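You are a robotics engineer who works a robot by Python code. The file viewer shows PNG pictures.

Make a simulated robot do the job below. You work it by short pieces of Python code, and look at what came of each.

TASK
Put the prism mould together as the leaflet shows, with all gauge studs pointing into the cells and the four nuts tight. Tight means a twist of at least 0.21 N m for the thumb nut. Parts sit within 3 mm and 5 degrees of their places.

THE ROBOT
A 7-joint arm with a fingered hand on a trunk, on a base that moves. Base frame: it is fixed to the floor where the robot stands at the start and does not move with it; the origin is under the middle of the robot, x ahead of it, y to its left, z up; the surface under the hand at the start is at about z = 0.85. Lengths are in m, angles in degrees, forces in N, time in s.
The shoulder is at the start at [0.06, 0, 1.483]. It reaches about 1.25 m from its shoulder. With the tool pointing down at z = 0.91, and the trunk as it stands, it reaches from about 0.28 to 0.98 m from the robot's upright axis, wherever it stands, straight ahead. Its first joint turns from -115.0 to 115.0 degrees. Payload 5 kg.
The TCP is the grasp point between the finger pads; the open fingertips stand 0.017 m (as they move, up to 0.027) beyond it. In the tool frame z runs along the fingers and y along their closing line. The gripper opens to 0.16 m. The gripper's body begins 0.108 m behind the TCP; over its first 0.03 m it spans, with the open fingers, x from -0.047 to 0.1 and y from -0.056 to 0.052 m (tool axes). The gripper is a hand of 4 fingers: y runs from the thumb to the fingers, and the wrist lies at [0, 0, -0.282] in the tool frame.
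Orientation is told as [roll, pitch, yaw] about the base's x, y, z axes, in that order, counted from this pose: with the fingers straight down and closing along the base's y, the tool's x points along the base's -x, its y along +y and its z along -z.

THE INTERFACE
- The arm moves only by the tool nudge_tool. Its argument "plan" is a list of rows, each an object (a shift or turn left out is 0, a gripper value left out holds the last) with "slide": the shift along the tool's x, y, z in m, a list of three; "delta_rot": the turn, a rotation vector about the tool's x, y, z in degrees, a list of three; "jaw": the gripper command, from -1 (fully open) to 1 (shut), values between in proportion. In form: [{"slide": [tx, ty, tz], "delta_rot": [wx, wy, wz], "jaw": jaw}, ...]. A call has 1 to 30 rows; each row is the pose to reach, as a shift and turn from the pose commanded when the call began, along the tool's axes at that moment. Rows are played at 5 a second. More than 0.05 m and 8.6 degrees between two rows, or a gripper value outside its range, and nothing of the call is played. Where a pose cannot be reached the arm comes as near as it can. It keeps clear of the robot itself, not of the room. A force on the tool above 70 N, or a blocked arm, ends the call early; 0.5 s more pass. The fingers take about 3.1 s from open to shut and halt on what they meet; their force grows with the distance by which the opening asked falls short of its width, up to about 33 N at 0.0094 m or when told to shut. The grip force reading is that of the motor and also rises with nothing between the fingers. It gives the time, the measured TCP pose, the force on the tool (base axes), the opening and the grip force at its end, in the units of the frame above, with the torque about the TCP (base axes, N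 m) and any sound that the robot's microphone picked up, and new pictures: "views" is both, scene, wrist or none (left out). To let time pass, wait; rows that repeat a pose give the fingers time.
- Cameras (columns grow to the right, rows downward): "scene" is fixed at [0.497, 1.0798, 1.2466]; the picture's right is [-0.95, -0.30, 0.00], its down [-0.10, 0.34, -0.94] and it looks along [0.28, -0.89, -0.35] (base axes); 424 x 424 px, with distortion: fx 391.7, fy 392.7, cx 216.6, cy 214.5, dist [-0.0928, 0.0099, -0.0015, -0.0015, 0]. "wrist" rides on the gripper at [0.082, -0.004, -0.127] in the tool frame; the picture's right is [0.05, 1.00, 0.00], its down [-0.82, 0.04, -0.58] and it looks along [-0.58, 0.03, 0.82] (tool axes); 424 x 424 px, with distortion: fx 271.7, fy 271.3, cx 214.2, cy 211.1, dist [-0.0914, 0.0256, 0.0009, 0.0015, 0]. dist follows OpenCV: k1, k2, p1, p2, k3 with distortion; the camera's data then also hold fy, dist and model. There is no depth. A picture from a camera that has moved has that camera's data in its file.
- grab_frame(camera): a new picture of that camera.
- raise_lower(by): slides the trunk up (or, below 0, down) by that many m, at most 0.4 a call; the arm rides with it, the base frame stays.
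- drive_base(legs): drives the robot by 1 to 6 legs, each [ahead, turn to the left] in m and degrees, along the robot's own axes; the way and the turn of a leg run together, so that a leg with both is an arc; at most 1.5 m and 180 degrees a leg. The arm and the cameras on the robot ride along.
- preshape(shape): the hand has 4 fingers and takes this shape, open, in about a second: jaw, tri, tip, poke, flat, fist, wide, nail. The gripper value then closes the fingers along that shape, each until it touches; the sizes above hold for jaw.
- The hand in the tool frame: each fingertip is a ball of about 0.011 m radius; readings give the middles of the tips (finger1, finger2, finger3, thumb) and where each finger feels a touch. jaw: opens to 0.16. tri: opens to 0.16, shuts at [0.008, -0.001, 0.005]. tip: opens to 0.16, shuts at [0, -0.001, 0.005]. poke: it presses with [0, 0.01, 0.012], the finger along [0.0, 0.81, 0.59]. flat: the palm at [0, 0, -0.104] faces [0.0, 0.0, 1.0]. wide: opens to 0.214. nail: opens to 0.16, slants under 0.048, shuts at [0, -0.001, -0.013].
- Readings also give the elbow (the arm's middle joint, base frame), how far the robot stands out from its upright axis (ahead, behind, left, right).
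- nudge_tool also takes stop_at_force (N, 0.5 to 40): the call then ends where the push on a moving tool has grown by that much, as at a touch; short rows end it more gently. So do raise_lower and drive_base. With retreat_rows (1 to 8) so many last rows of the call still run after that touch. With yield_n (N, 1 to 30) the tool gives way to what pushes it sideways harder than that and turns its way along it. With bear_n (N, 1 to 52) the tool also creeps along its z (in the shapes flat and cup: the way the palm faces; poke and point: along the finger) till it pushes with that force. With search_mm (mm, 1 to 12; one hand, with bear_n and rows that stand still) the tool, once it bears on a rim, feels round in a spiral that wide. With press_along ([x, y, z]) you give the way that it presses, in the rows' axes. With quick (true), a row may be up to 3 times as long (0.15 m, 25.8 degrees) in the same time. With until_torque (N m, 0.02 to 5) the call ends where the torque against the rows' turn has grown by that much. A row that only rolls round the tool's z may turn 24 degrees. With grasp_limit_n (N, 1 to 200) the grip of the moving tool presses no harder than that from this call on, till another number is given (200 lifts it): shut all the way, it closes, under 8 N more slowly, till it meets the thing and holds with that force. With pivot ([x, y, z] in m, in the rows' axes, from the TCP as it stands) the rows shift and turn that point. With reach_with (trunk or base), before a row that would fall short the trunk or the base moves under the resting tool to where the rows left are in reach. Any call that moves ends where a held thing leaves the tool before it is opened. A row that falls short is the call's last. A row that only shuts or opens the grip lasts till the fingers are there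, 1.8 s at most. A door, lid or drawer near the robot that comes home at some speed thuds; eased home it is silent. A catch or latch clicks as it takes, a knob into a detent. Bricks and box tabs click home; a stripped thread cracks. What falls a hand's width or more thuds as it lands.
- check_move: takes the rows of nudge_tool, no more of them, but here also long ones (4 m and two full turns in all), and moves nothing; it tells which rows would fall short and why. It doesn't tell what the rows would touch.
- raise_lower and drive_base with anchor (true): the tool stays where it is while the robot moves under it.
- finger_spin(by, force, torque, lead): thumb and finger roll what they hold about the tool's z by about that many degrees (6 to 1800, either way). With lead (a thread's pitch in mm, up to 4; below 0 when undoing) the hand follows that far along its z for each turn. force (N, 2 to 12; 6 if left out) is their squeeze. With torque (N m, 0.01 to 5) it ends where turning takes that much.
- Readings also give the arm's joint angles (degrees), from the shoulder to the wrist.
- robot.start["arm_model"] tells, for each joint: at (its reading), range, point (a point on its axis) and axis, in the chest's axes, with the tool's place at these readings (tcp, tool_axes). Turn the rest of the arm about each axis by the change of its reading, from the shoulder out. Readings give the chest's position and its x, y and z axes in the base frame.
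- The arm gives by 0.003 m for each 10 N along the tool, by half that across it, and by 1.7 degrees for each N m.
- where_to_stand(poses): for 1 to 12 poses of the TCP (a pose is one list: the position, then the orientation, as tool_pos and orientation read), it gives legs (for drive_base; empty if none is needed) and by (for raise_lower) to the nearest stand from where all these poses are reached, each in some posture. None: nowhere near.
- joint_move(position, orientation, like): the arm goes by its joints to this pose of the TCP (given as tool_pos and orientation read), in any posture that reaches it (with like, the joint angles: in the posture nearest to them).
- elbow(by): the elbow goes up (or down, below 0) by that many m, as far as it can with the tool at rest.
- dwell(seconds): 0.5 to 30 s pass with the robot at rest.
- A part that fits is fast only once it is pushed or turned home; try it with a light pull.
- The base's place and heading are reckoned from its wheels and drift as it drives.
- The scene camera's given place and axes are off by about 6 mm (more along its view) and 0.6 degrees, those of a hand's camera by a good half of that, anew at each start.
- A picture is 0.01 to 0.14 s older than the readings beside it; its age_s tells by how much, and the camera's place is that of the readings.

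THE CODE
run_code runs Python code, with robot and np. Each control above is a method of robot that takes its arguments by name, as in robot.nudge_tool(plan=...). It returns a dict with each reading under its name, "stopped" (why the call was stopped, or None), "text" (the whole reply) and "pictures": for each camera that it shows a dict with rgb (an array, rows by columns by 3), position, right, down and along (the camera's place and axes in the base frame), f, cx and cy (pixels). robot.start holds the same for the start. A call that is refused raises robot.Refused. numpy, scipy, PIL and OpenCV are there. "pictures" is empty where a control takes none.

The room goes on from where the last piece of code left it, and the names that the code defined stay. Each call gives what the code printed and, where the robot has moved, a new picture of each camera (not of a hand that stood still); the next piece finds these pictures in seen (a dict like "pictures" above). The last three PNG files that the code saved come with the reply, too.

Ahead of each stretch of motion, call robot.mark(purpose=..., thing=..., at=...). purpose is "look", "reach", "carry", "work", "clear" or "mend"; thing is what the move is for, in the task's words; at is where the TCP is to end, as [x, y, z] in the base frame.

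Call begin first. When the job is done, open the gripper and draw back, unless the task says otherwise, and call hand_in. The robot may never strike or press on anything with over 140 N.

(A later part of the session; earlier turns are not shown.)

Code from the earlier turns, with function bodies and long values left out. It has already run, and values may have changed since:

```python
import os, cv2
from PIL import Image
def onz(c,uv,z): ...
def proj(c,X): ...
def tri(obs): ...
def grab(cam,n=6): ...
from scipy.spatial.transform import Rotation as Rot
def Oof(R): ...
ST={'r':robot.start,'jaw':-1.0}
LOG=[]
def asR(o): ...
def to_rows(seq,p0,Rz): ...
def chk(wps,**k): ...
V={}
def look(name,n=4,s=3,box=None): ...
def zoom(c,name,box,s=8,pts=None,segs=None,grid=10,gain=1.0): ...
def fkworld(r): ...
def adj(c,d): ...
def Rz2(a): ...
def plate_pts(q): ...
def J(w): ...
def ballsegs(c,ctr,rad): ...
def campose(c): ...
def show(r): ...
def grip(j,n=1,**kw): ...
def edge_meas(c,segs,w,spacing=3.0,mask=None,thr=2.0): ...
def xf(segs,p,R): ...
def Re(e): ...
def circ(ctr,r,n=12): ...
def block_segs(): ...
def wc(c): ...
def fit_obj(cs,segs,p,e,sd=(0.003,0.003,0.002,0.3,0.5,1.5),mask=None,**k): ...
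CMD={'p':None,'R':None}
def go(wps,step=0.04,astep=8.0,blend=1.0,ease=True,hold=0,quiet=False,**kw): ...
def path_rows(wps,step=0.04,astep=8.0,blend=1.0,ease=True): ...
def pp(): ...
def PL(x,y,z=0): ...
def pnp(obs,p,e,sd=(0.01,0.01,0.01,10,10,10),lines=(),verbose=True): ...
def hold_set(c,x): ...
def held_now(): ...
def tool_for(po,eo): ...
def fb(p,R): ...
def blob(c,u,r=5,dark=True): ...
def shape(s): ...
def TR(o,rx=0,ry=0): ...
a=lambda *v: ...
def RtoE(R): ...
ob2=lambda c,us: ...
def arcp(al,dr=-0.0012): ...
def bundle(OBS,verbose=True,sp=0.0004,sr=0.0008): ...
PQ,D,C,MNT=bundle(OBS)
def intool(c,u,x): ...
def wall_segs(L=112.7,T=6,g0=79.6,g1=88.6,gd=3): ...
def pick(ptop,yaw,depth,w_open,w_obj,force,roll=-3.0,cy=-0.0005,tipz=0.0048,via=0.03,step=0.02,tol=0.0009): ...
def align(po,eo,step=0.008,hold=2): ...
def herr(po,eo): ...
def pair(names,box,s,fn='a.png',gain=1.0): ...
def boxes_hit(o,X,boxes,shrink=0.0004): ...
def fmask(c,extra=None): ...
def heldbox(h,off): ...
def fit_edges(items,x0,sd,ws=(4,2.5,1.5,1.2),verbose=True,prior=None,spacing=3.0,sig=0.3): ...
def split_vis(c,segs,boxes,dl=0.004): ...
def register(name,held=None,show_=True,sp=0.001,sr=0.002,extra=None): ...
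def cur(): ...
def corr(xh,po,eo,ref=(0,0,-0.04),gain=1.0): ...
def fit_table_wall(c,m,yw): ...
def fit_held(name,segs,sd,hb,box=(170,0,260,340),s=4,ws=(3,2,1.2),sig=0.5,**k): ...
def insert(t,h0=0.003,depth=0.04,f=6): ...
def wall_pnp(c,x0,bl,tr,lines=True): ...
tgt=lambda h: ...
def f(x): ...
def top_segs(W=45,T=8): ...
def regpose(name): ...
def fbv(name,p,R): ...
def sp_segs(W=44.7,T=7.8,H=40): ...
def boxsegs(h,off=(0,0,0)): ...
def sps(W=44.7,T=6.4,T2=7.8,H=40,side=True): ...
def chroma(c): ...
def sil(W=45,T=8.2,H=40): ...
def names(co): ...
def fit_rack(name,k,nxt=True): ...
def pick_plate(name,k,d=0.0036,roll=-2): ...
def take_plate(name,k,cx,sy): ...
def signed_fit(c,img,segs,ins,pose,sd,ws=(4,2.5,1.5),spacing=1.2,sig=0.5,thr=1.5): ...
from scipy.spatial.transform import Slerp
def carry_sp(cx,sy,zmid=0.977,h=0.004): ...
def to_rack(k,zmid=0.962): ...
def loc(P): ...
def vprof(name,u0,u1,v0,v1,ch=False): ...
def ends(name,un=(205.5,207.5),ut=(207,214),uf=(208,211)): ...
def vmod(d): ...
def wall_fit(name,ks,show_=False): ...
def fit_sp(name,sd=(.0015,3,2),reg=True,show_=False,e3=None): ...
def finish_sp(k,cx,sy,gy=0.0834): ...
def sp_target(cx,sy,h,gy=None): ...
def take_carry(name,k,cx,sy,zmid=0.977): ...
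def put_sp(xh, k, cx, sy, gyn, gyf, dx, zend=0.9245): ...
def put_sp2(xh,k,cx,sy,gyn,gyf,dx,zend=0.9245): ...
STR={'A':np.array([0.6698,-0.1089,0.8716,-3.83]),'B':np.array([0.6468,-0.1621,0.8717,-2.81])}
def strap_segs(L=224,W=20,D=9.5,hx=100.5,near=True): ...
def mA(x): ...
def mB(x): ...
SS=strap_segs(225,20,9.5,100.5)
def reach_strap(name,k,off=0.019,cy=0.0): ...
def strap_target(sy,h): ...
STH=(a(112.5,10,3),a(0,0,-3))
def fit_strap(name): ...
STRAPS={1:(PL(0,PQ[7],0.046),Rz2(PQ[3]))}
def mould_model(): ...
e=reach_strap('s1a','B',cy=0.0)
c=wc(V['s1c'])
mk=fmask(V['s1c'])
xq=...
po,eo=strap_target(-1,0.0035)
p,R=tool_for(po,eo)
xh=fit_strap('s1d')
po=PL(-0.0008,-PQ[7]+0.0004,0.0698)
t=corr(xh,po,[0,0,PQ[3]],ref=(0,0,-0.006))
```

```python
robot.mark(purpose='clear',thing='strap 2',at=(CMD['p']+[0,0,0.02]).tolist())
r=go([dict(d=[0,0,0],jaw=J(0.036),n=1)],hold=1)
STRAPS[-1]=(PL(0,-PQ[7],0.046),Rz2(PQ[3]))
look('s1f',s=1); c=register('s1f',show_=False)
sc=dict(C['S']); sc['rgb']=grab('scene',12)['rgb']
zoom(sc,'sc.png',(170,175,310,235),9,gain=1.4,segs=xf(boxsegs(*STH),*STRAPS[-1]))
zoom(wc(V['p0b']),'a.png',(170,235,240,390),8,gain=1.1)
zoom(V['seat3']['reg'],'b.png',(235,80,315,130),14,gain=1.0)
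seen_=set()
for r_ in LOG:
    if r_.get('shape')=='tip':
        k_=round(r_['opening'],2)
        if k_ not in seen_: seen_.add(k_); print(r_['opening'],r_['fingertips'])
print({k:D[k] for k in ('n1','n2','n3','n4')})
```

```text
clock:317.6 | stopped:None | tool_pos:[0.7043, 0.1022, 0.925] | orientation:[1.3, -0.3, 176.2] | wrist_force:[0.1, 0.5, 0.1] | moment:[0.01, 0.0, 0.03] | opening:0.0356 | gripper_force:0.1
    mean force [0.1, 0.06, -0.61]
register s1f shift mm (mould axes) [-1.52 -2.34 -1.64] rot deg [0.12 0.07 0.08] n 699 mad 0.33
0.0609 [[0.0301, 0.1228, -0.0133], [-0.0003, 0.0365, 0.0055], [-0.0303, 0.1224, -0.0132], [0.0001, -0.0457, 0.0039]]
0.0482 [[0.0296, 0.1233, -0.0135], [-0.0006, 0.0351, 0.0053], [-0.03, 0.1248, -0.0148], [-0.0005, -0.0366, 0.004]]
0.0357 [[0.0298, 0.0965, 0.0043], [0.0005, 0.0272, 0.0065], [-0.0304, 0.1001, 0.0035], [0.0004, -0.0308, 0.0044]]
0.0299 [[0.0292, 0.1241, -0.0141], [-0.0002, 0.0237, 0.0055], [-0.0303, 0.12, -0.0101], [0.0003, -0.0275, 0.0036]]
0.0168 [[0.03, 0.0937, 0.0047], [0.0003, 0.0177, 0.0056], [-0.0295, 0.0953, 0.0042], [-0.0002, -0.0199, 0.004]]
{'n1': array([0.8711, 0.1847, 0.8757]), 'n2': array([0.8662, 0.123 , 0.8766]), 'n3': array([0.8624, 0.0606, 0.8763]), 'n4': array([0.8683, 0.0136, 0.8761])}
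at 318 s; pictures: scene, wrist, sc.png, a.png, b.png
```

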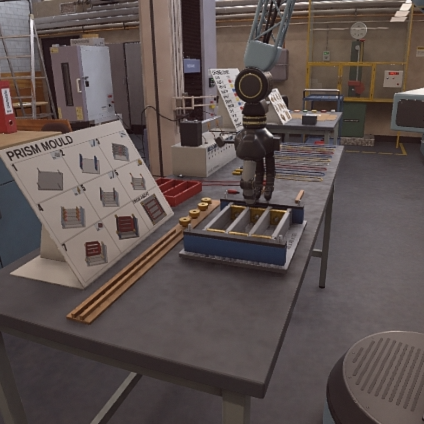

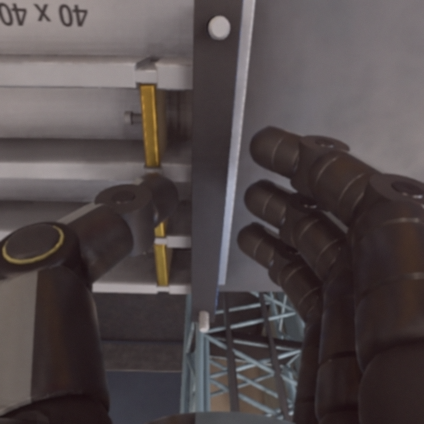

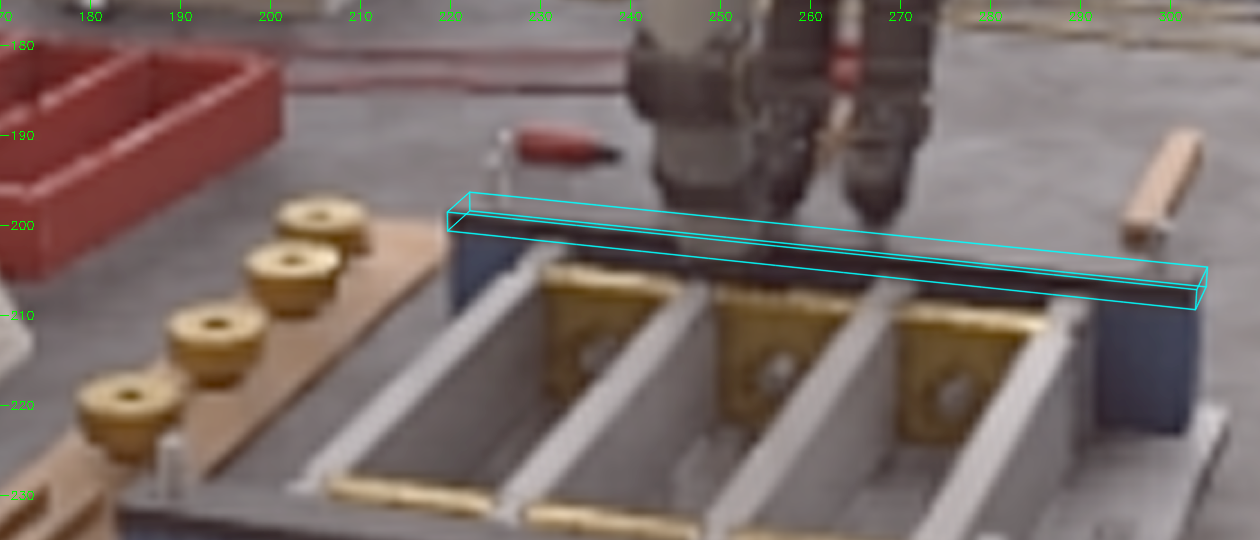

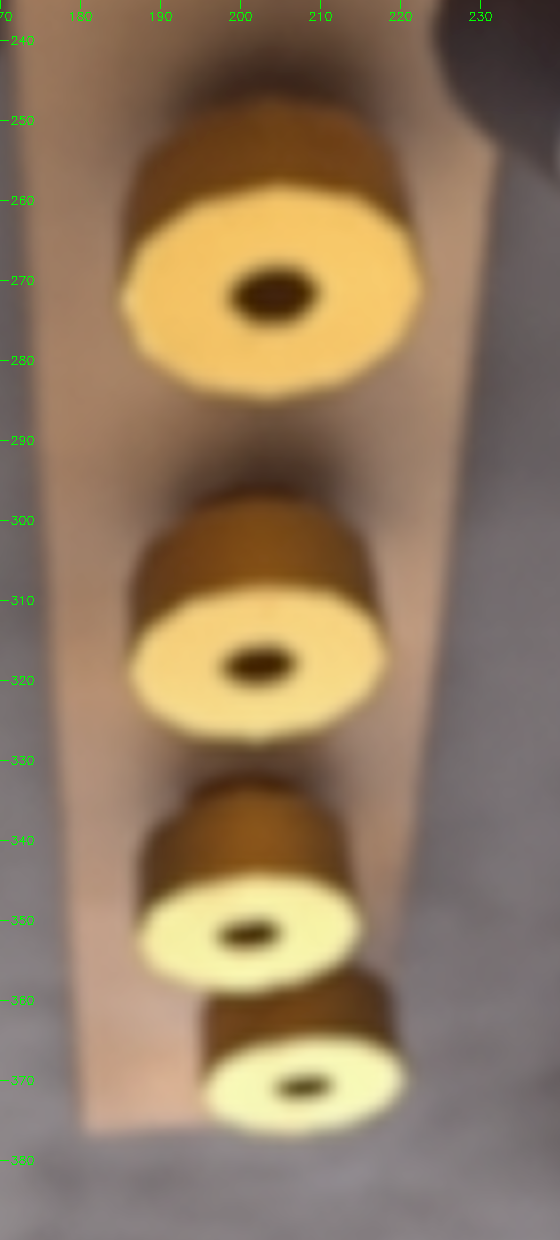

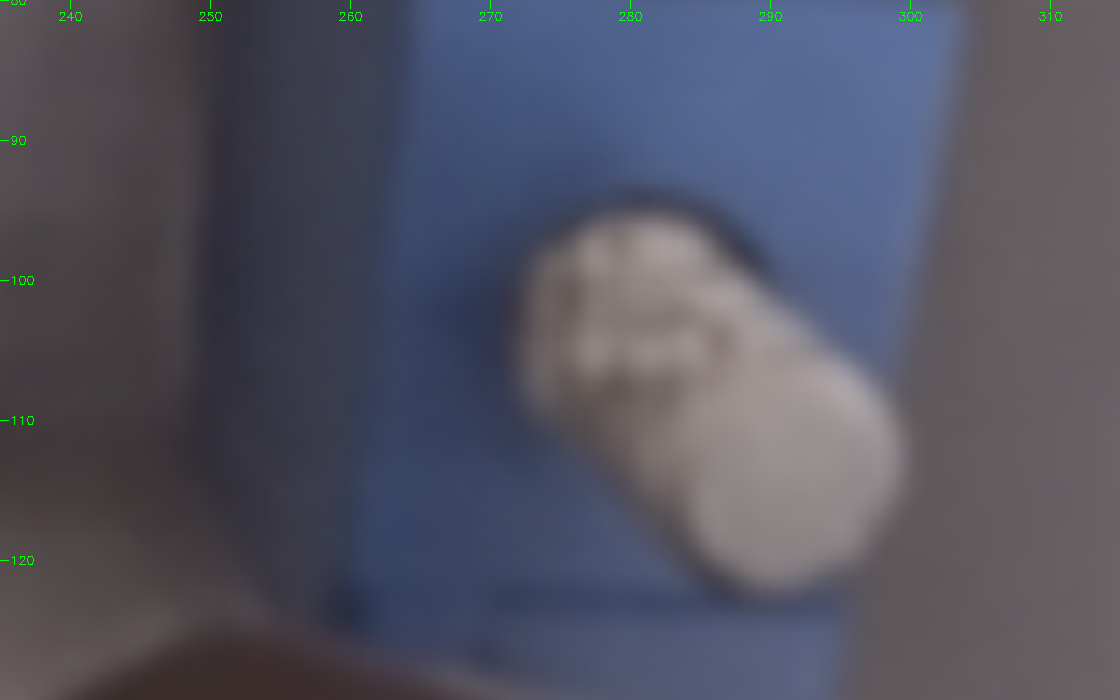

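```python
P4=np.array([0.863,0.007,0.866]); L=[]
for n in V:
    try:
        c=V[n].get('reg',wc(V[n])) if 'tcp' in V[n] else None
        if c is None: continue
        u=np.ravel(proj(c,P4)); dpt=(P4-c['position'])@c['along']
        if dpt>0 and (u>15).all() and (u<400).all() and not fmask(V[n])[int(u[1]),int(u[0])]: L.append((round(float(np.linalg.norm(P4-c['position'])),2),n,u.round(0),c['position'].round(2)))
    except Exception as e: pass
L.sort(key=lambda x:x[0])
for l in L: print(l)
ims=[]
for l in L[:12]:
    u=l[2].astype(int); zoom(V[l[1]],'t.png',(u[0]-22,u[1]-22,u[0]+22,u[1]+22),7,gain=1.2); im=np.array(Image.open('t.png')); cv2.putText(im,l[1],(120,300),0,0.7,(255,255,0),2); ims.append(im)
while len(ims)%4: ims.append(ims[0]*0)
Image.fromarray(np.vstack([np.hstack(ims[i:i+4]) for i in range(0,len(ims),4)])).save('a.png')
for r_ in LOG:
    if r_.get('shape')=='tip': print(r_['clock'],r_['opening'],r_['gripper_force'],r_['fingertips'][0])
```

```text
(0.29, 'w4', array([220., 331.]), array([ 0.62, -0.01,  1.01]))
(0.36, 'w3', array([216., 282.]), array([ 0.59, -0.  ,  1.1 ]))
(0.37, 'p0c', array([205., 364.]), array([0.86, 0.35, 1.03]))
(0.38, 'p0b', array([205., 364.]), array([0.86, 0.35, 1.03]))
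(0.4, 'p0a', array([198., 338.]), array([0.87, 0.35, 1.06]))
(0.4, 'p0d', array([200., 325.]), array([0.87, 0.35, 1.08]))
(0.45, 'p1a', array([203., 359.]), array([0.87, 0.41, 1.06]))
(0.46, 'lift', array([204., 347.]), array([0.88, 0.41, 1.08]))
(0.51, 'p2a', array([203., 380.]), array([0.88, 0.47, 1.06]))
(0.57, 'p3a', array([203., 395.]), array([0.89, 0.54, 1.06]))
(0.93, 'w20', array([142., 393.]), array([ 0.71, -0.85,  1.19]))
44.3 0.0609 0.0 [0.0301, 0.1228, -0.0133]
47.3 0.0622 0.0 [0.0301, 0.1228, -0.0133]
48.7 0.0482 0.2 [0.0296, 0.1233, -0.0135]
51.9 0.0357 10.2 [0.0298, 0.0965, 0.0043]
56.2 0.0357 9.6 [0.0298, 0.0965, 0.0043]
58.2 0.0357 10.2 [0.0298, 0.0965, 0.0043]
60.0 0.0357 9.6 [0.0298, 0.0965, 0.0043]
65.5 0.0555 0.1 [0.0303, 0.1219, -0.013]
68.2 0.0299 0.0 [0.0292, 0.1241, -0.0141]
71.2 0.0168 11.6 [0.03, 0.0937, 0.0047]
75.5 0.0168 12.4 [0.03, 0.0937, 0.0047]
77.7 0.0168 12.2 [0.03, 0.0937, 0.0047]
80.6 0.0169 11.8 [0.03, 0.0937, 0.0047]
82.2 0.0169 11.9 [0.03, 0.0937, 0.0047]
84.4 0.0169 11.8 [0.03, 0.0937, 0.0047]
88.8 0.0414 0.2 [0.0299, 0.1251, -0.0158]
at 318 s; pictures: t.png, a.png
```

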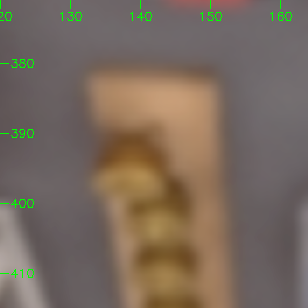

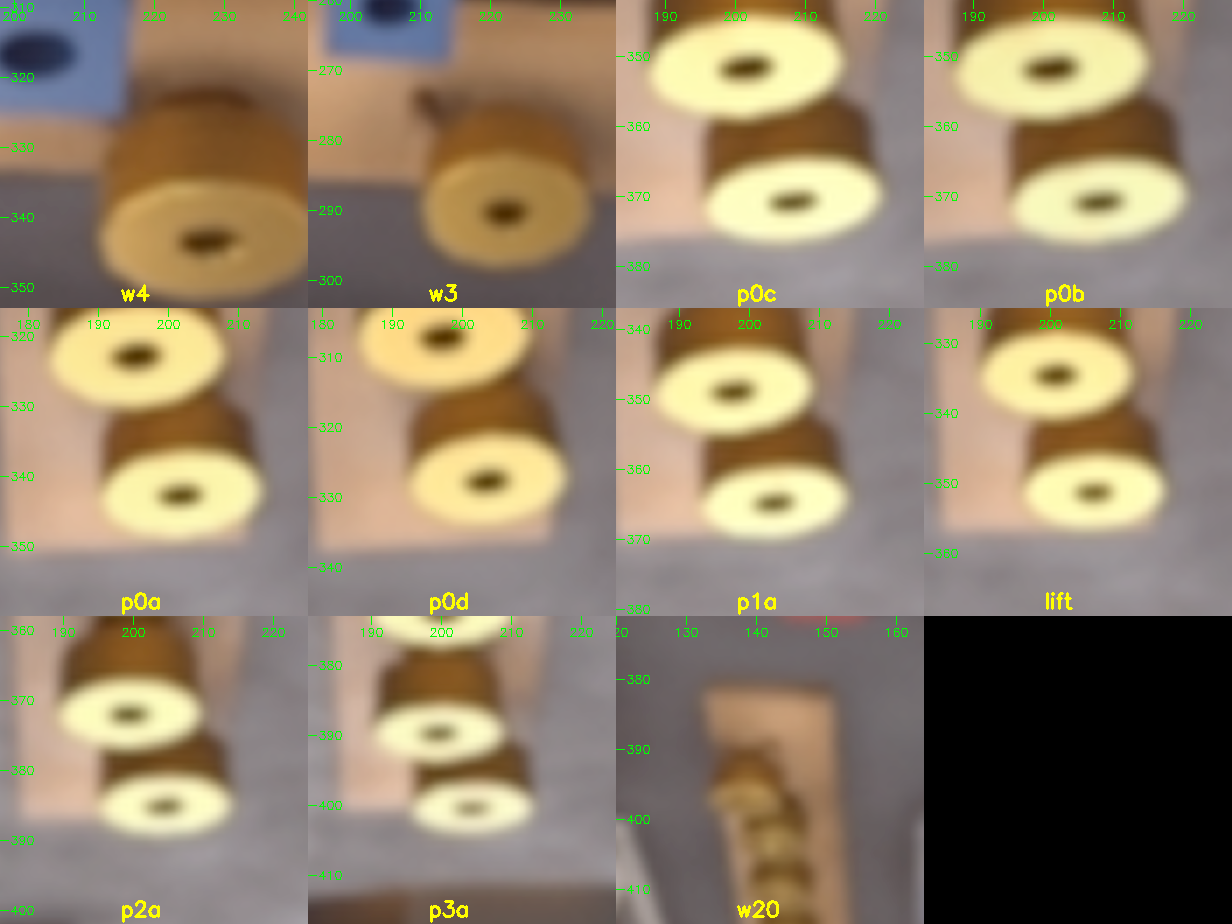

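```python
NUT={k:np.array(D['n%d'%k],float) for k in (1,2,3,4)}
robot.mark(purpose='reach',thing='thumb nut 1',at=[0.868,0.014,0.877])
r=go([dict(d=a(8,-5,38),step=0.018)])
r=shape('tip')
Rt=TR([0,0,-245],-1.5); ph=np.r_[NUT[4][:2],0.905]
chk_=robot.check_move(plan=to_rows([(ph,Rt,0.5),(ph+[0,0,-0.03],Rt,0.5)],CMD['p'],CMD['R'])); print(chk_['text'][:400])
```

```text
clock:318.7 | stopped:None | tool_pos:[0.7124, 0.0977, 0.9626] | orientation:[1.1, -0.2, 176.0] | wrist_force:[0.0, -0.3, -0.2] | moment:[-0.03, 0.02, 0.04] | opening:0.0356 | gripper_force:0.0
clock:319.6 | stopped:None | tool_pos:[0.7125, 0.0973, 0.9621] | orientation:[1.3, -0.2, 176.1] | wrist_force:[0.6, -0.9, -0.2] | moment:[-0.03, -0.02, -0.01] | opening:0.1587 | gripper_force:0.0
[[0.0295, 0.1223, -0.0122], [-0.0006, 0.0891, 0.0061], [-0.0297, 0.1151, -0.0076], [0.0003, -0.0882, 0.0057]]
every row is in reach
fingertips at the last pose, as now bent (base frame): [[0.769, -0.065, 0.891], [0.786, -0.025, 0.872], [0.75, -0.008, 0.886], [0.947, 0.05, 0.867]]
at 320 s; pictures: scene, wrist
```

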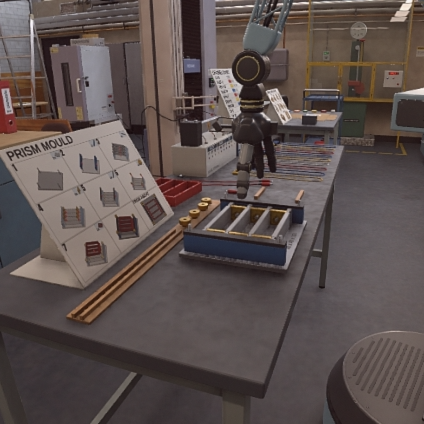

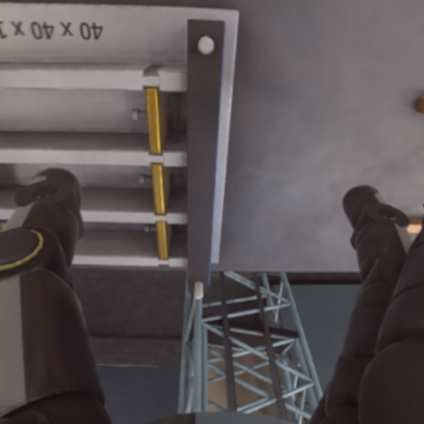

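```python
Rm_=TR([0,0,-228],-1.5)
r=go([dict(p=[0.825,0.04,0.955],o=Rm_,jaw=J(0.055),n=8),dict(p=ph,o=Rt,jaw=J(0.04),n=6)],hold=1)
look('n4a',s=3)
```

```text
clock:323.3 | stopped:None | tool_pos:[0.8678, 0.0128, 0.9051] | orientation:[1.4, 0.0, 114.8] | wrist_force:[0.7, -0.5, 0.4] | moment:[-0.03, 0.01, 0.03] | opening:0.0367 | gripper_force:0.1
at 323 s; pictures: scene, wrist, n4a.png
```

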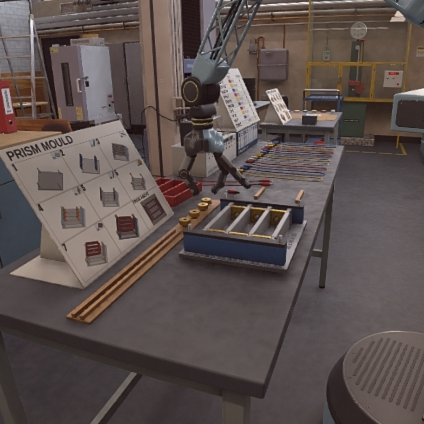

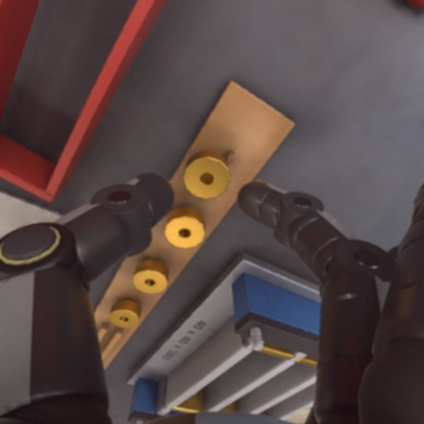

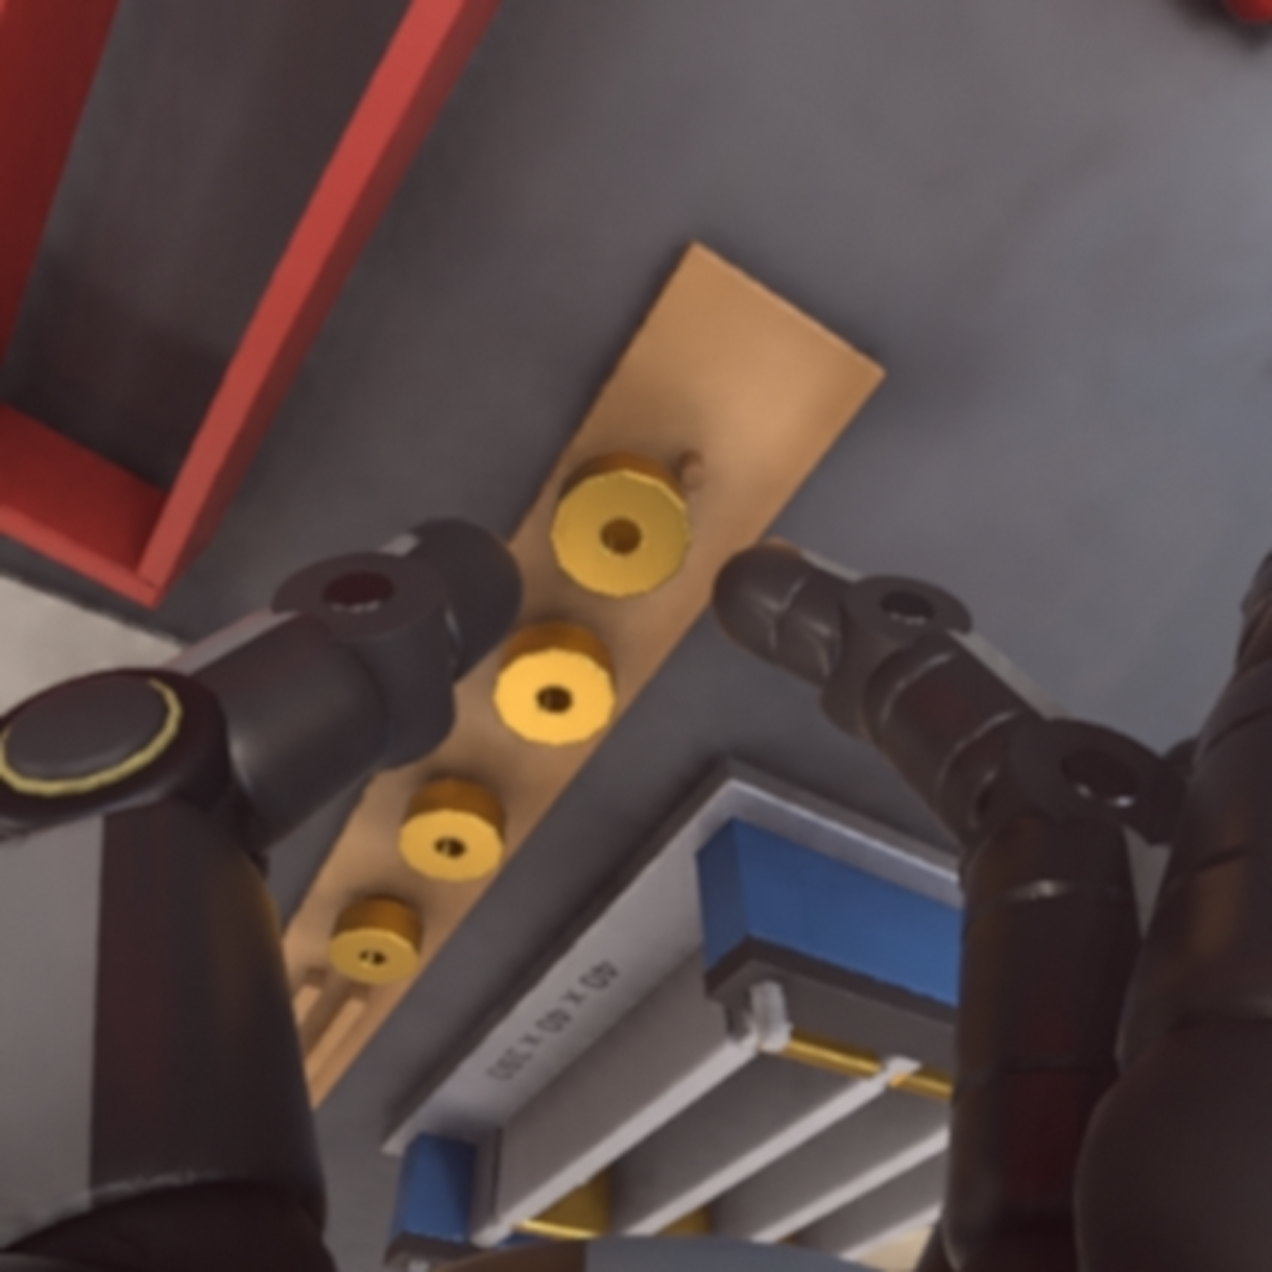

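```python
def nut_segs(Ro=14.3,Rh=4.25): return np.array(circ([0,0,0],Ro/1000,24)+circ([0,0,0],Rh/1000,12))
c1=register('n4a',show_=False); c2=wc(V['p0b']); c3=wc(V['p0a'])
def mN(x,ks=(1,2,3,4)): return np.concatenate([nut_segs(x[9],x[10])+np.r_[x[2*k-2:2*k],x[8]] for k in ks])
x0=np.r_[np.ravel([NUT[k][:2] for k in (1,2,3,4)]),0.8763,14.3,4.25]
for k,(u1,u2) in {4:((207,179),(208,370.8)),3:((184.7,233),(201,351.8)),2:((150,282.3),(202.3,318)),1:((124.3,319),(204.2,271.9))}.items():
    X,e=tri([(c1,u1),(c2,u2)]); print(k,X,e); x0[2*k-2:2*k]=X[:2]
xn=fit_edges([(lambda x:c1,mN,None),(lambda x:c2,mN,None)],x0,[.002]*9+[.5,.3],spacing=1.5,ws=(2.5,1.5,1.2))
zoom(c1,'a.png',(165,135,250,255),10,segs=mN(xn),gain=1.1)
print('peg',tri([(c1,(230.7,157.5)),(wc(V['w3']),(211.8,276.5))]), onz(c1,(229.5,153.5),0.858))
print(ST['r']['fingertips'])
```

```text
register n4a shift mm (mould axes) [-1.58  0.09 -2.03] rot deg [-0.06 -0.06  0.09] n 330 mad 0.23
4 [0.8659 0.0145 0.8773] [array([0.2, 0.1]), array([ 0.1, -0. ])]
3 [0.8601 0.061  0.8772] [array([0.4, 0.2]), array([ 0.3, -0.1])]
2 [0.8642 0.1231 0.8771] [array([0.3, 0.1]), array([ 0.2, -0.1])]
1 [0.8683 0.1851 0.8769] [array([0.1, 0. ]), array([ 0.1, -0. ])]
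fit [ 0.8682  0.1851  0.8644  0.1226  0.8604  0.0608  0.8664  0.0141  0.877  14.6955  4.0964] 
  sd [0.0001 0.0001 0.0001 0.0001 0.     0.     0.     0.     0.     0.0184 0.0343] n 503 mad px 0.23
peg (array([0.856 , 0.0003, 0.8632]), [array([-0.6,  0.8]), array([-0.5, -0.2])]) [ 0.8566 -0.0008  0.858 ]
[[0.0302, 0.1205, -0.0112], [0.0002, 0.0274, 0.0063], [-0.0309, 0.1199, -0.0109], [0.0, -0.0334, 0.0034]]
at 323 s; pictures: a.png
```

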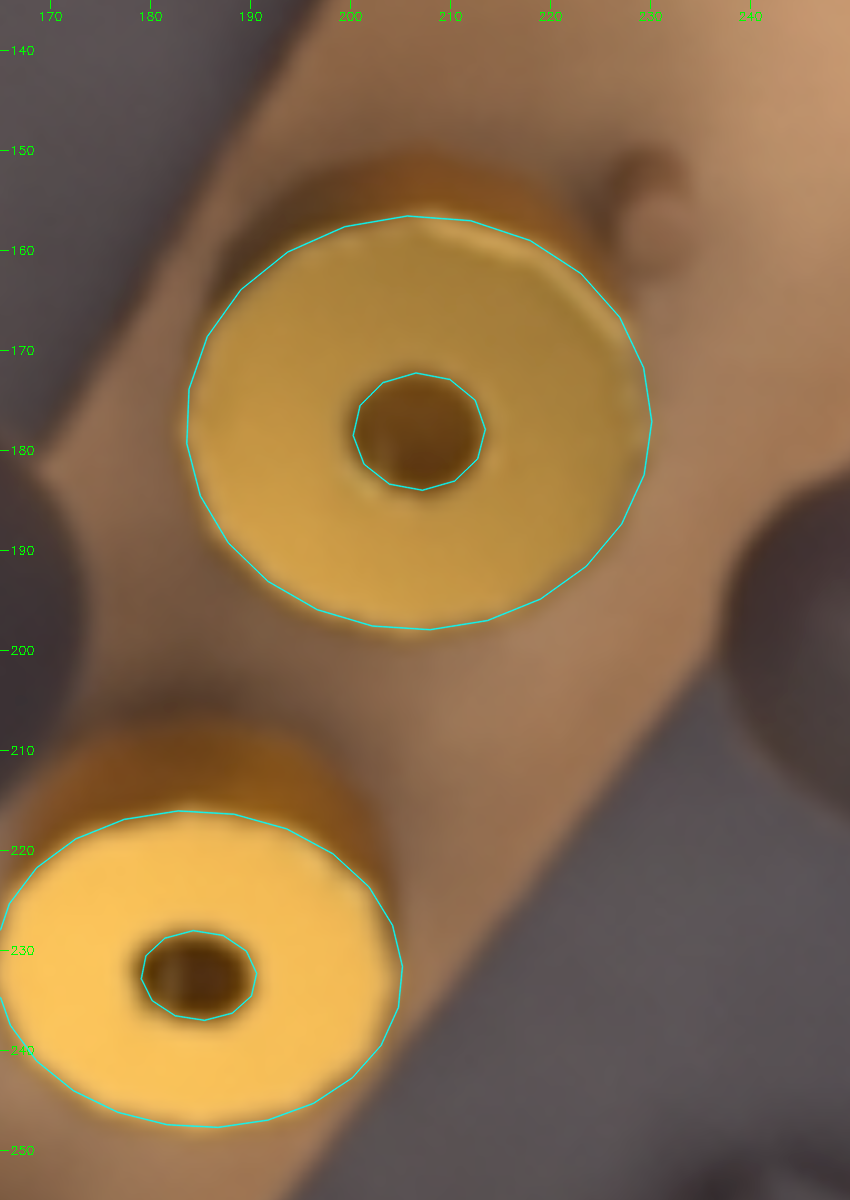

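```python
for k in (1,2,3,4): NUT[k]=np.r_[xn[2*k-2:2*k],0.8772]
NS=nut_segs(14.7,4.15)
def fit_nut(c,p0_,sd=(.002,.002,.002),R_=np.eye(3),mk=None):
    return fit_edges([(lambda x:c,lambda x:xf(NS,x[:3],R_),mk)],p0_,sd,spacing=1.5,ws=(4,2.5,1.5,1.2),verbose=False)
def reach_nut(name,k,yaw):
    Rt=TR([0,0,yaw],0); pt=NUT[k]+[0,0,-0.005]-Rt@np.array([0,-0.0018,0.0053])
    t=fbv(name,pt,Rt)
    r=go([dict(p=t['p']+[0,0,0.016],o=t['o'],step=0.012),dict(p=t['p'],step=0.007)],hold=1,quiet=True)
    print(r['wrist_force'],r.get('touch'),r['fingertips'])
    look('nb',s=1); c=wc(V['nb']); pc,Rcm=campose(V['nb'])
    x=fit_nut(c,pc+Rcm@a(0,-1.8,0.3),(.002,.002,.0012)); e=Rcm.T@(x-pc); print('nut top in tool frame mm',(e*1000).round(1),x)
    zoom(c,'a.png',(150,140,280,260),7,segs=xf(NS,x,np.eye(3)),gain=1.1); return e
e=reach_nut('n4a',4,-245)
```

```text
[-0.3, -0.6, -0.5] None [[0.0306, 0.1253, -0.0154], [0.0006, 0.0299, 0.0058], [-0.0298, 0.1253, -0.015], [0.0002, -0.0322, 0.0038]]
nut top in tool frame mm [-0.5 -1.6  1. ] [0.8694 0.015  0.8776]
at 325 s; pictures: scene, wrist, nb.png, a.png
```

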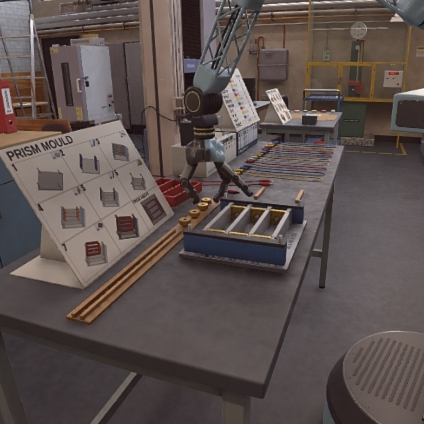

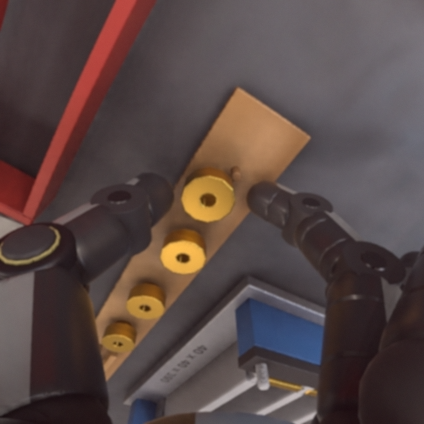

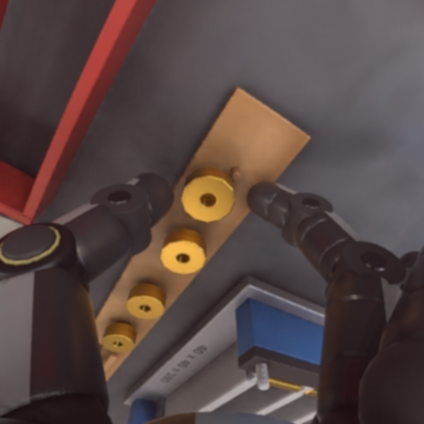

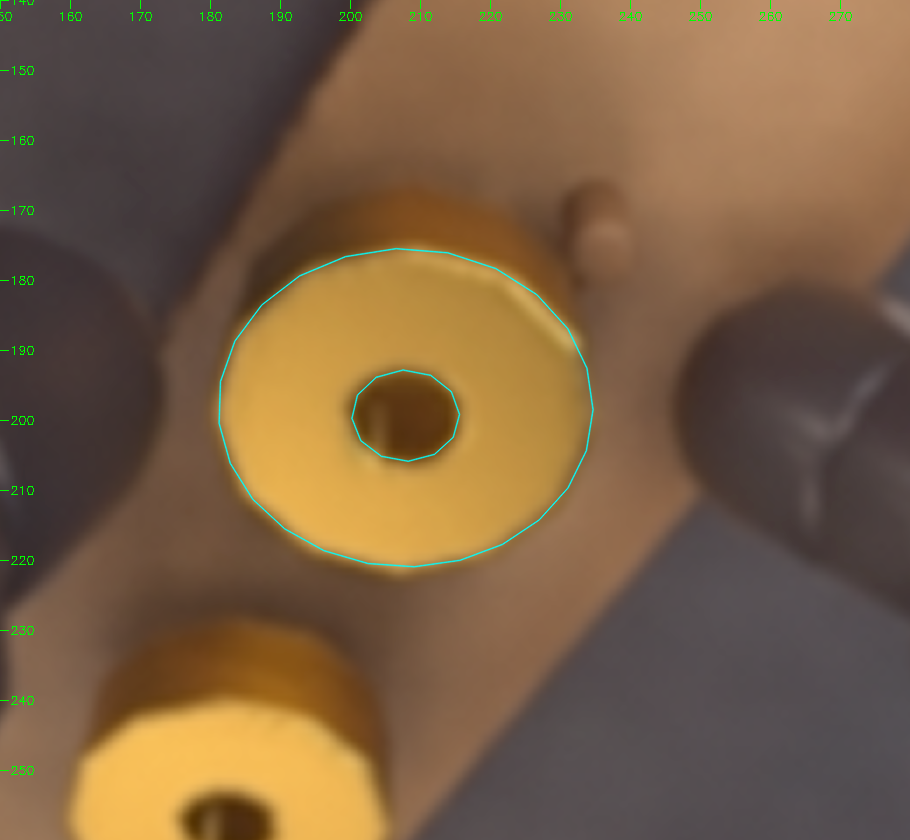

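```python
STUD={'FM':(1,-1),'NM':(-1,-1),'FP':(1,1),'NP':(-1,1)}
def stud(k,z=0.062): return PL(STUD[k][0]*PQ[6],STUD[k][1]*PQ[7],z)
def carry_nut(i,k,yaw,e,h=0.012):
    r=grip(1.0,2,grasp_limit_n=10); print(r['fingertips'])
    robot.mark(purpose='carry',thing='thumb nut %d'%i,at=(stud(k)+[0,0,0.012]).tolist())
    R=TR([0,0,yaw],0); p=stud(k)+[0,0,0.019+h]-R@np.array([e[0],-0.0015,e[2]])
    pa,Ra=CMD['p'].copy(),CMD['R'].copy(); sl=Slerp([0,1],Rot.from_matrix([Ra,R]))
    m1=pa+(p-pa)*0.2; m1[2]=0.955; m2=pa+(p-pa)*0.75; m2[2]=p[2]+0.006
    r=go([dict(d=[0,0,0.012],step=0.007),dict(d=[0,0,0.03],step=0.016),dict(p=m1,o=sl(0.25).as_matrix()),dict(p=m2,o=sl(0.8).as_matrix()),dict(p=p,o=R,step=0.018)],step=0.033,hold=1)
    look('nh',s=3); return r
r=carry_nut(1,'FM',-175,e)
```

```text
clock:326.4 | stopped:None | tool_pos:[0.8663, 0.0129, 0.8789] | orientation:[0.1, 0.3, 114.9] | wrist_force:[-0.7, 0.2, 1.2] | moment:[0.02, 0.02, 0.01] | opening:0.0239 | gripper_force:10.5
    mean force [-0.06, -0.14, -0.09]
    touch [None, [0.0008, 0.0124, 0.0065], None, [-0.0012, -0.0153, 0.0041]]
[[0.0306, 0.1099, -0.003], [0.0004, 0.0209, 0.0058], [-0.0303, 0.1098, -0.0033], [0.0004, -0.0247, 0.0036]]
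clock:329.9 | stopped:None | tool_pos:[0.7839, 0.0957, 0.96] | orientation:[0.2, -0.2, -175.3] | wrist_force:[-0.3, 0.3, -0.5] | moment:[0.0, 0.03, 0.02] | opening:0.0239 | gripper_force:9.9
    touch [None, [-0.0001, 0.0136, 0.0064], None, [-0.0012, -0.0151, 0.0041]]
at 330 s; pictures: scene, wrist, nh.png
```

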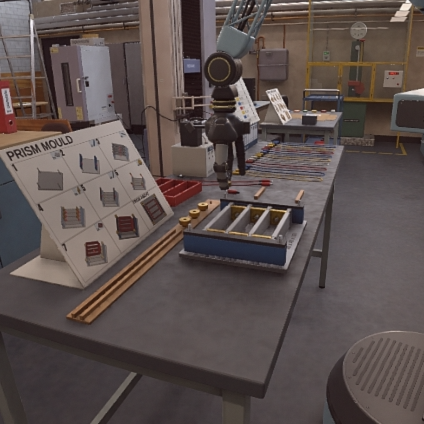

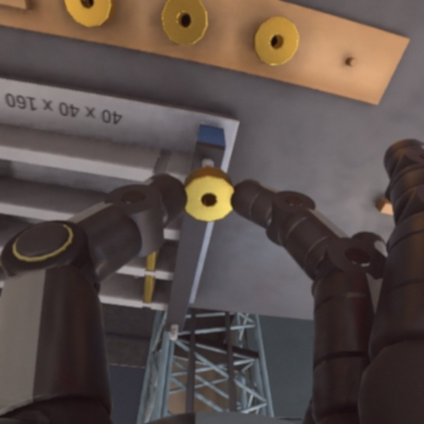

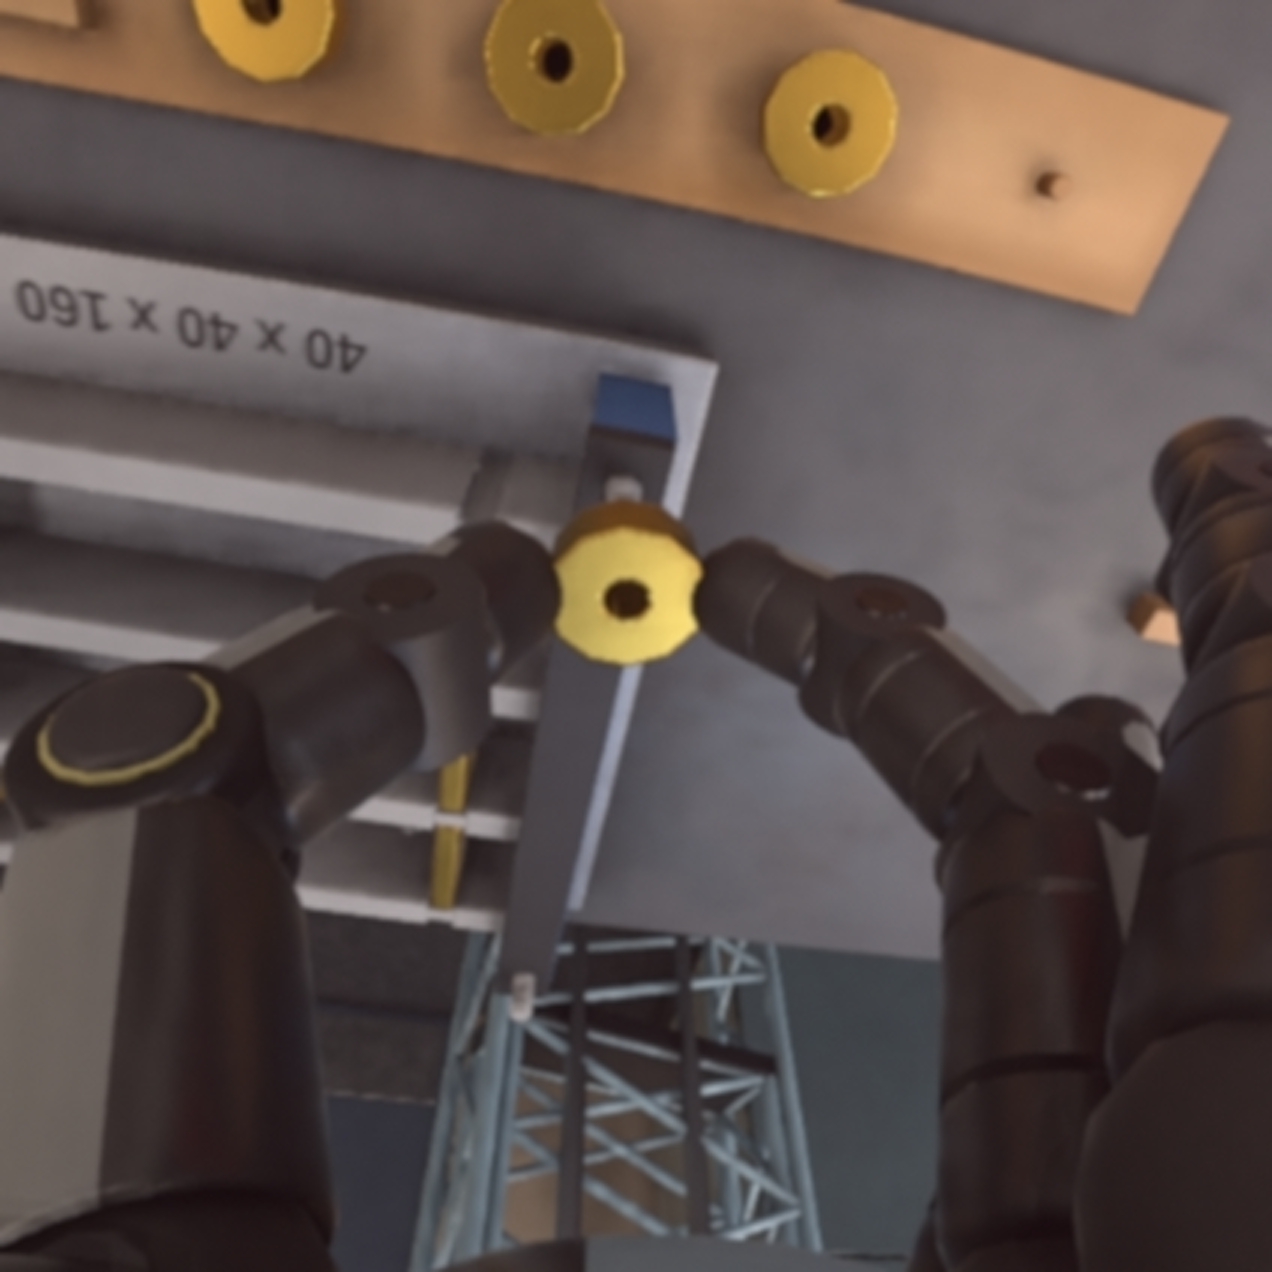

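```python
def arc(r,z,a0_,a1_,n):
    t_=np.radians(np.linspace(a0_,a1_,n+1)); P=np.c_[r*np.cos(t_),r*np.sin(t_),z+0*t_]/1000; return [(P[i],P[i+1]) for i in range(n)]
# nut model in a frame whose +x points to the camera (tool x), z up
def nutm(Ht=10,Ro=14.7,Rh=4.15,Rl=14.7): return np.array(arc(Ro,-.2,-55,55,8)+arc(Ro,-.2,120,240,8)+arc(Rh,0,0,360,12)+arc(Rl,-Ht,-55,55,8))
FLIP=np.diag([1.,-1,-1])
c=wc(V['nb']); pc,Rcm=campose(V['nb'])
xa=fit_edges([(lambda x:c,lambda x:xf(nutm(x[3]),pc+Rcm@x[:3],Rcm@FLIP),None)],np.r_[e,10],[.001,.001,.001,3],spacing=1.2,ws=(3,2,1.2))
NM_=nutm(xa[3]); zoom(c,'t1.png',(175,150,245,230),9,segs=xf(NM_,pc+Rcm@xa[:3],Rcm@FLIP),gain=1.2)
def fit_heldnut(name,k,x0=None):
    c=register(name,held=[(campose(V[name])[0]-[0,0,0.01],np.eye(3),(0.015,0.015,0.01))],show_=False); pc,Rcm=regpose(name)
    x=fit_edges([(lambda x:c,lambda x:xf(NM_,pc+Rcm@x[:3],Rcm@FLIP@Re([x[3],x[4],0])),None)],np.r_[-0.0005,-0.0012,0.001,0,0] if x0 is None else x0,[.001,.001,.0007,2,4],spacing=1.2,ws=(3,2,1.2),verbose=False)
    Pn=pc+Rcm@x[:3]; Rn=Rcm@FLIP@Re([x[3],x[4],0]); B=Pn+Rn@[0,0,-0.019]
    print('nut in tool',(x*[1e3,1e3,1e3,1,1]).round(2),'axis',Rn[:,2].round(3),'bottom',loc(B),'stud model',loc(stud(k)))
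    Rs=Rcm@FLIP; Rs=Rz2(np.degrees(np.arctan2(Rs[1,0],Rs[0,0])))
    SM=np.array(arc(4,0,-70,70,5)+[(a(0,s*4,1),a(0,s*4,8)) for s in (-1,1)]+arc(4,16,0,360,10))
    zoom(c,'t2.png',(175,135,245,230),9,segs=list(xf(NM_,Pn,Rn))+list(xf(SM,stud(k,0.046),Rs)),gain=1.2); zoom(c,'t3.png',(175,135,245,230),9,gain=1.3)
    Image.fromarray(np.hstack([np.array(Image.open(f_)) for f_ in ('t2.png','t3.png')])).save('held.png')
    return Pn,Rn,B
Pn,Rn,B=fit_heldnut('nh','FM')
```

```text
fit [ 0.0004 -0.0016 -0.0005 10.6429] 
  sd [0.0001 0.     0.0002 0.139 ] n 149 mad px 0.26
register nh shift mm (mould axes) [-1.84 -1.18 -2.25] rot deg [-0.03  0.09  0.02] n 449 mad 0.3
nut in tool [ 0.15 -1.3  -0.06  2.11 -1.43] axis [-0.016 -0.035  0.999] bottom [  99.7 -119.2   73.8] stud model [ 100.4 -118.6   62. ]
at 330 s; pictures: t2.png, t3.png, held.png
```

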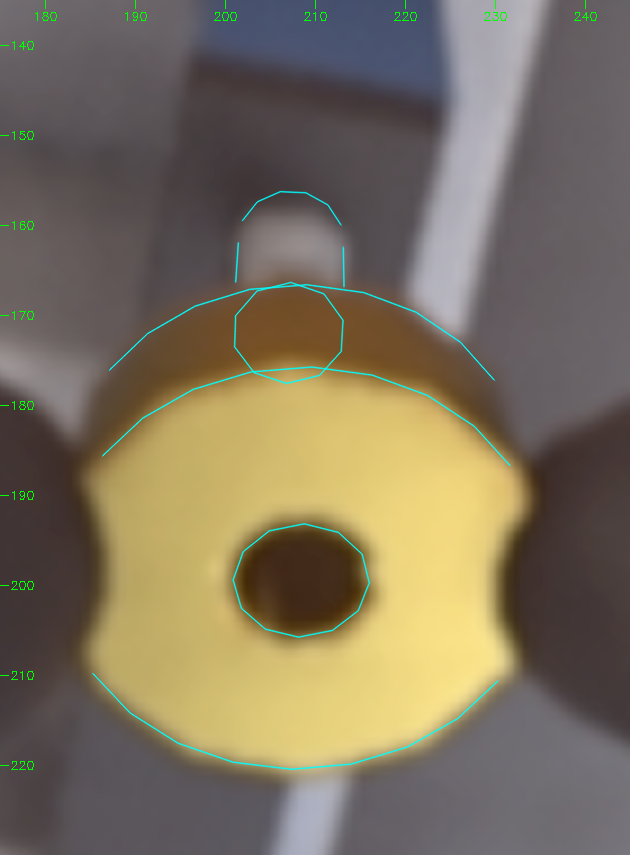

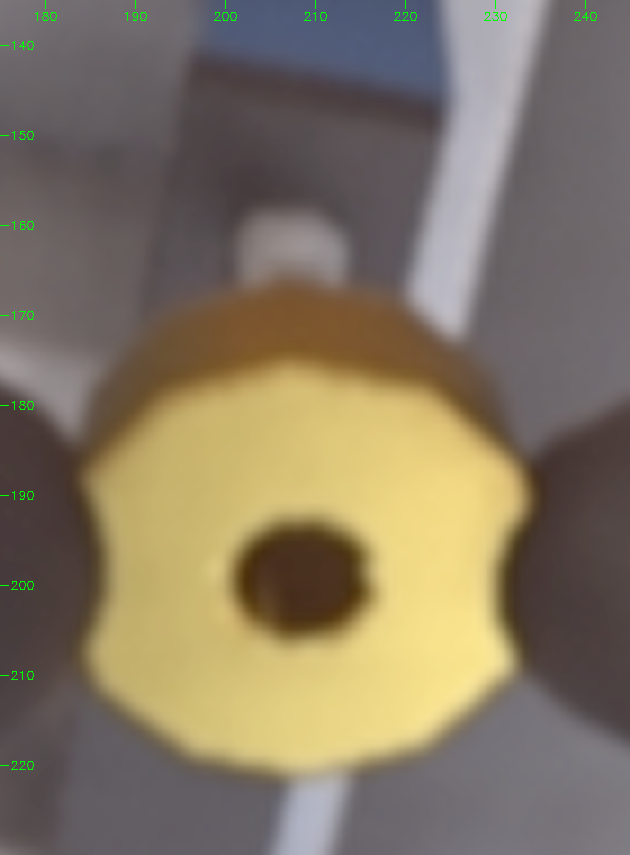

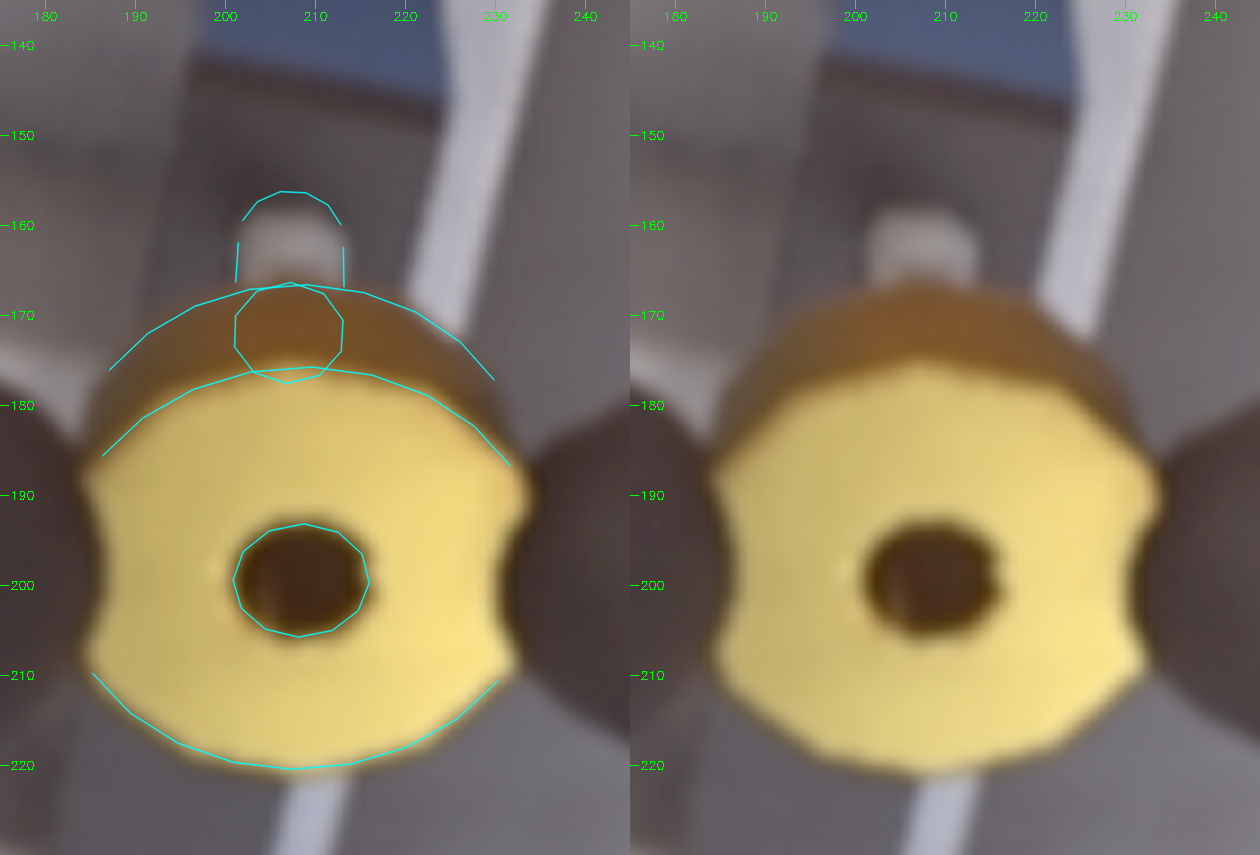

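```python
pt=CMD['p']+Rz2(PQ[3])@a(0.3,0.9,0)
r=go([dict(p=pt+a(0,0,-9),step=0.005),dict(d=a(0,0,-6),step=0.002),dict(d=a(0,0,-9),step=0.003)],stop_at_force=3)
print(r['text'][:330])
look('nh2',s=1); Pn,Rn,B=fit_heldnut('nh2','FM')
```

```text
clock:332.3 | stopped:stopped in row 9: the force on the tool changed by as much as was asked; the commanded pose now lies on the row's line, as far along as the tool got | tool_pos:[0.7845, 0.0959, 0.9405] | orientation:[0.1, -0.1, -175.2] | wrist_force:[0.0, -1.0, -0.8] | moment:[-0.03, 0.01, -0.03] | opening:0.0239 | gripper_force:10.0
    touch [None, [-0.0006, 0.0127, 0.0057], None, [-0.0011, -0.0155, 0.0039]]
    stopped in row 9 the force on the tool changed by as much as was asked; the commanded pose now lies on the row's line, as far along as the tool got
clock: 332.3
tool_pos: [0.7845, 0.0959, 0.9405]
orientation: [0.1, -0.1, -175.2]
wrist_force: [0.0, -1.0, -0.8]
moment: [-0.03, 0.01, -0.03]
opening: 0.0239
gripper_force: 10.0
shape: tip
fingertips: [[0.0297, 0.0991, 0.002], [0.0004, 0.0209, 0.0058], [-0.0305, 0.0998, 0.003], [0.0004, -0.0247, 0.0036]]
touch: [-, [-0.0006, 0.01
register nh2 shift mm (mould axes) [-1.55 -1.47 -1.7 ] rot deg [-0.05  0.11 -0.03] n 429 mad 0.26
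nut in tool [ 0.96 -1.5  -1.14  0.43 -2.18] axis [-0.034 -0.005  0.999] bottom [ 101.4 -118.6   54.2] stud model [ 100.4 -118.6   62. ]
at 332 s; pictures: scene, wrist, t2.png, t3.png, held.png
```

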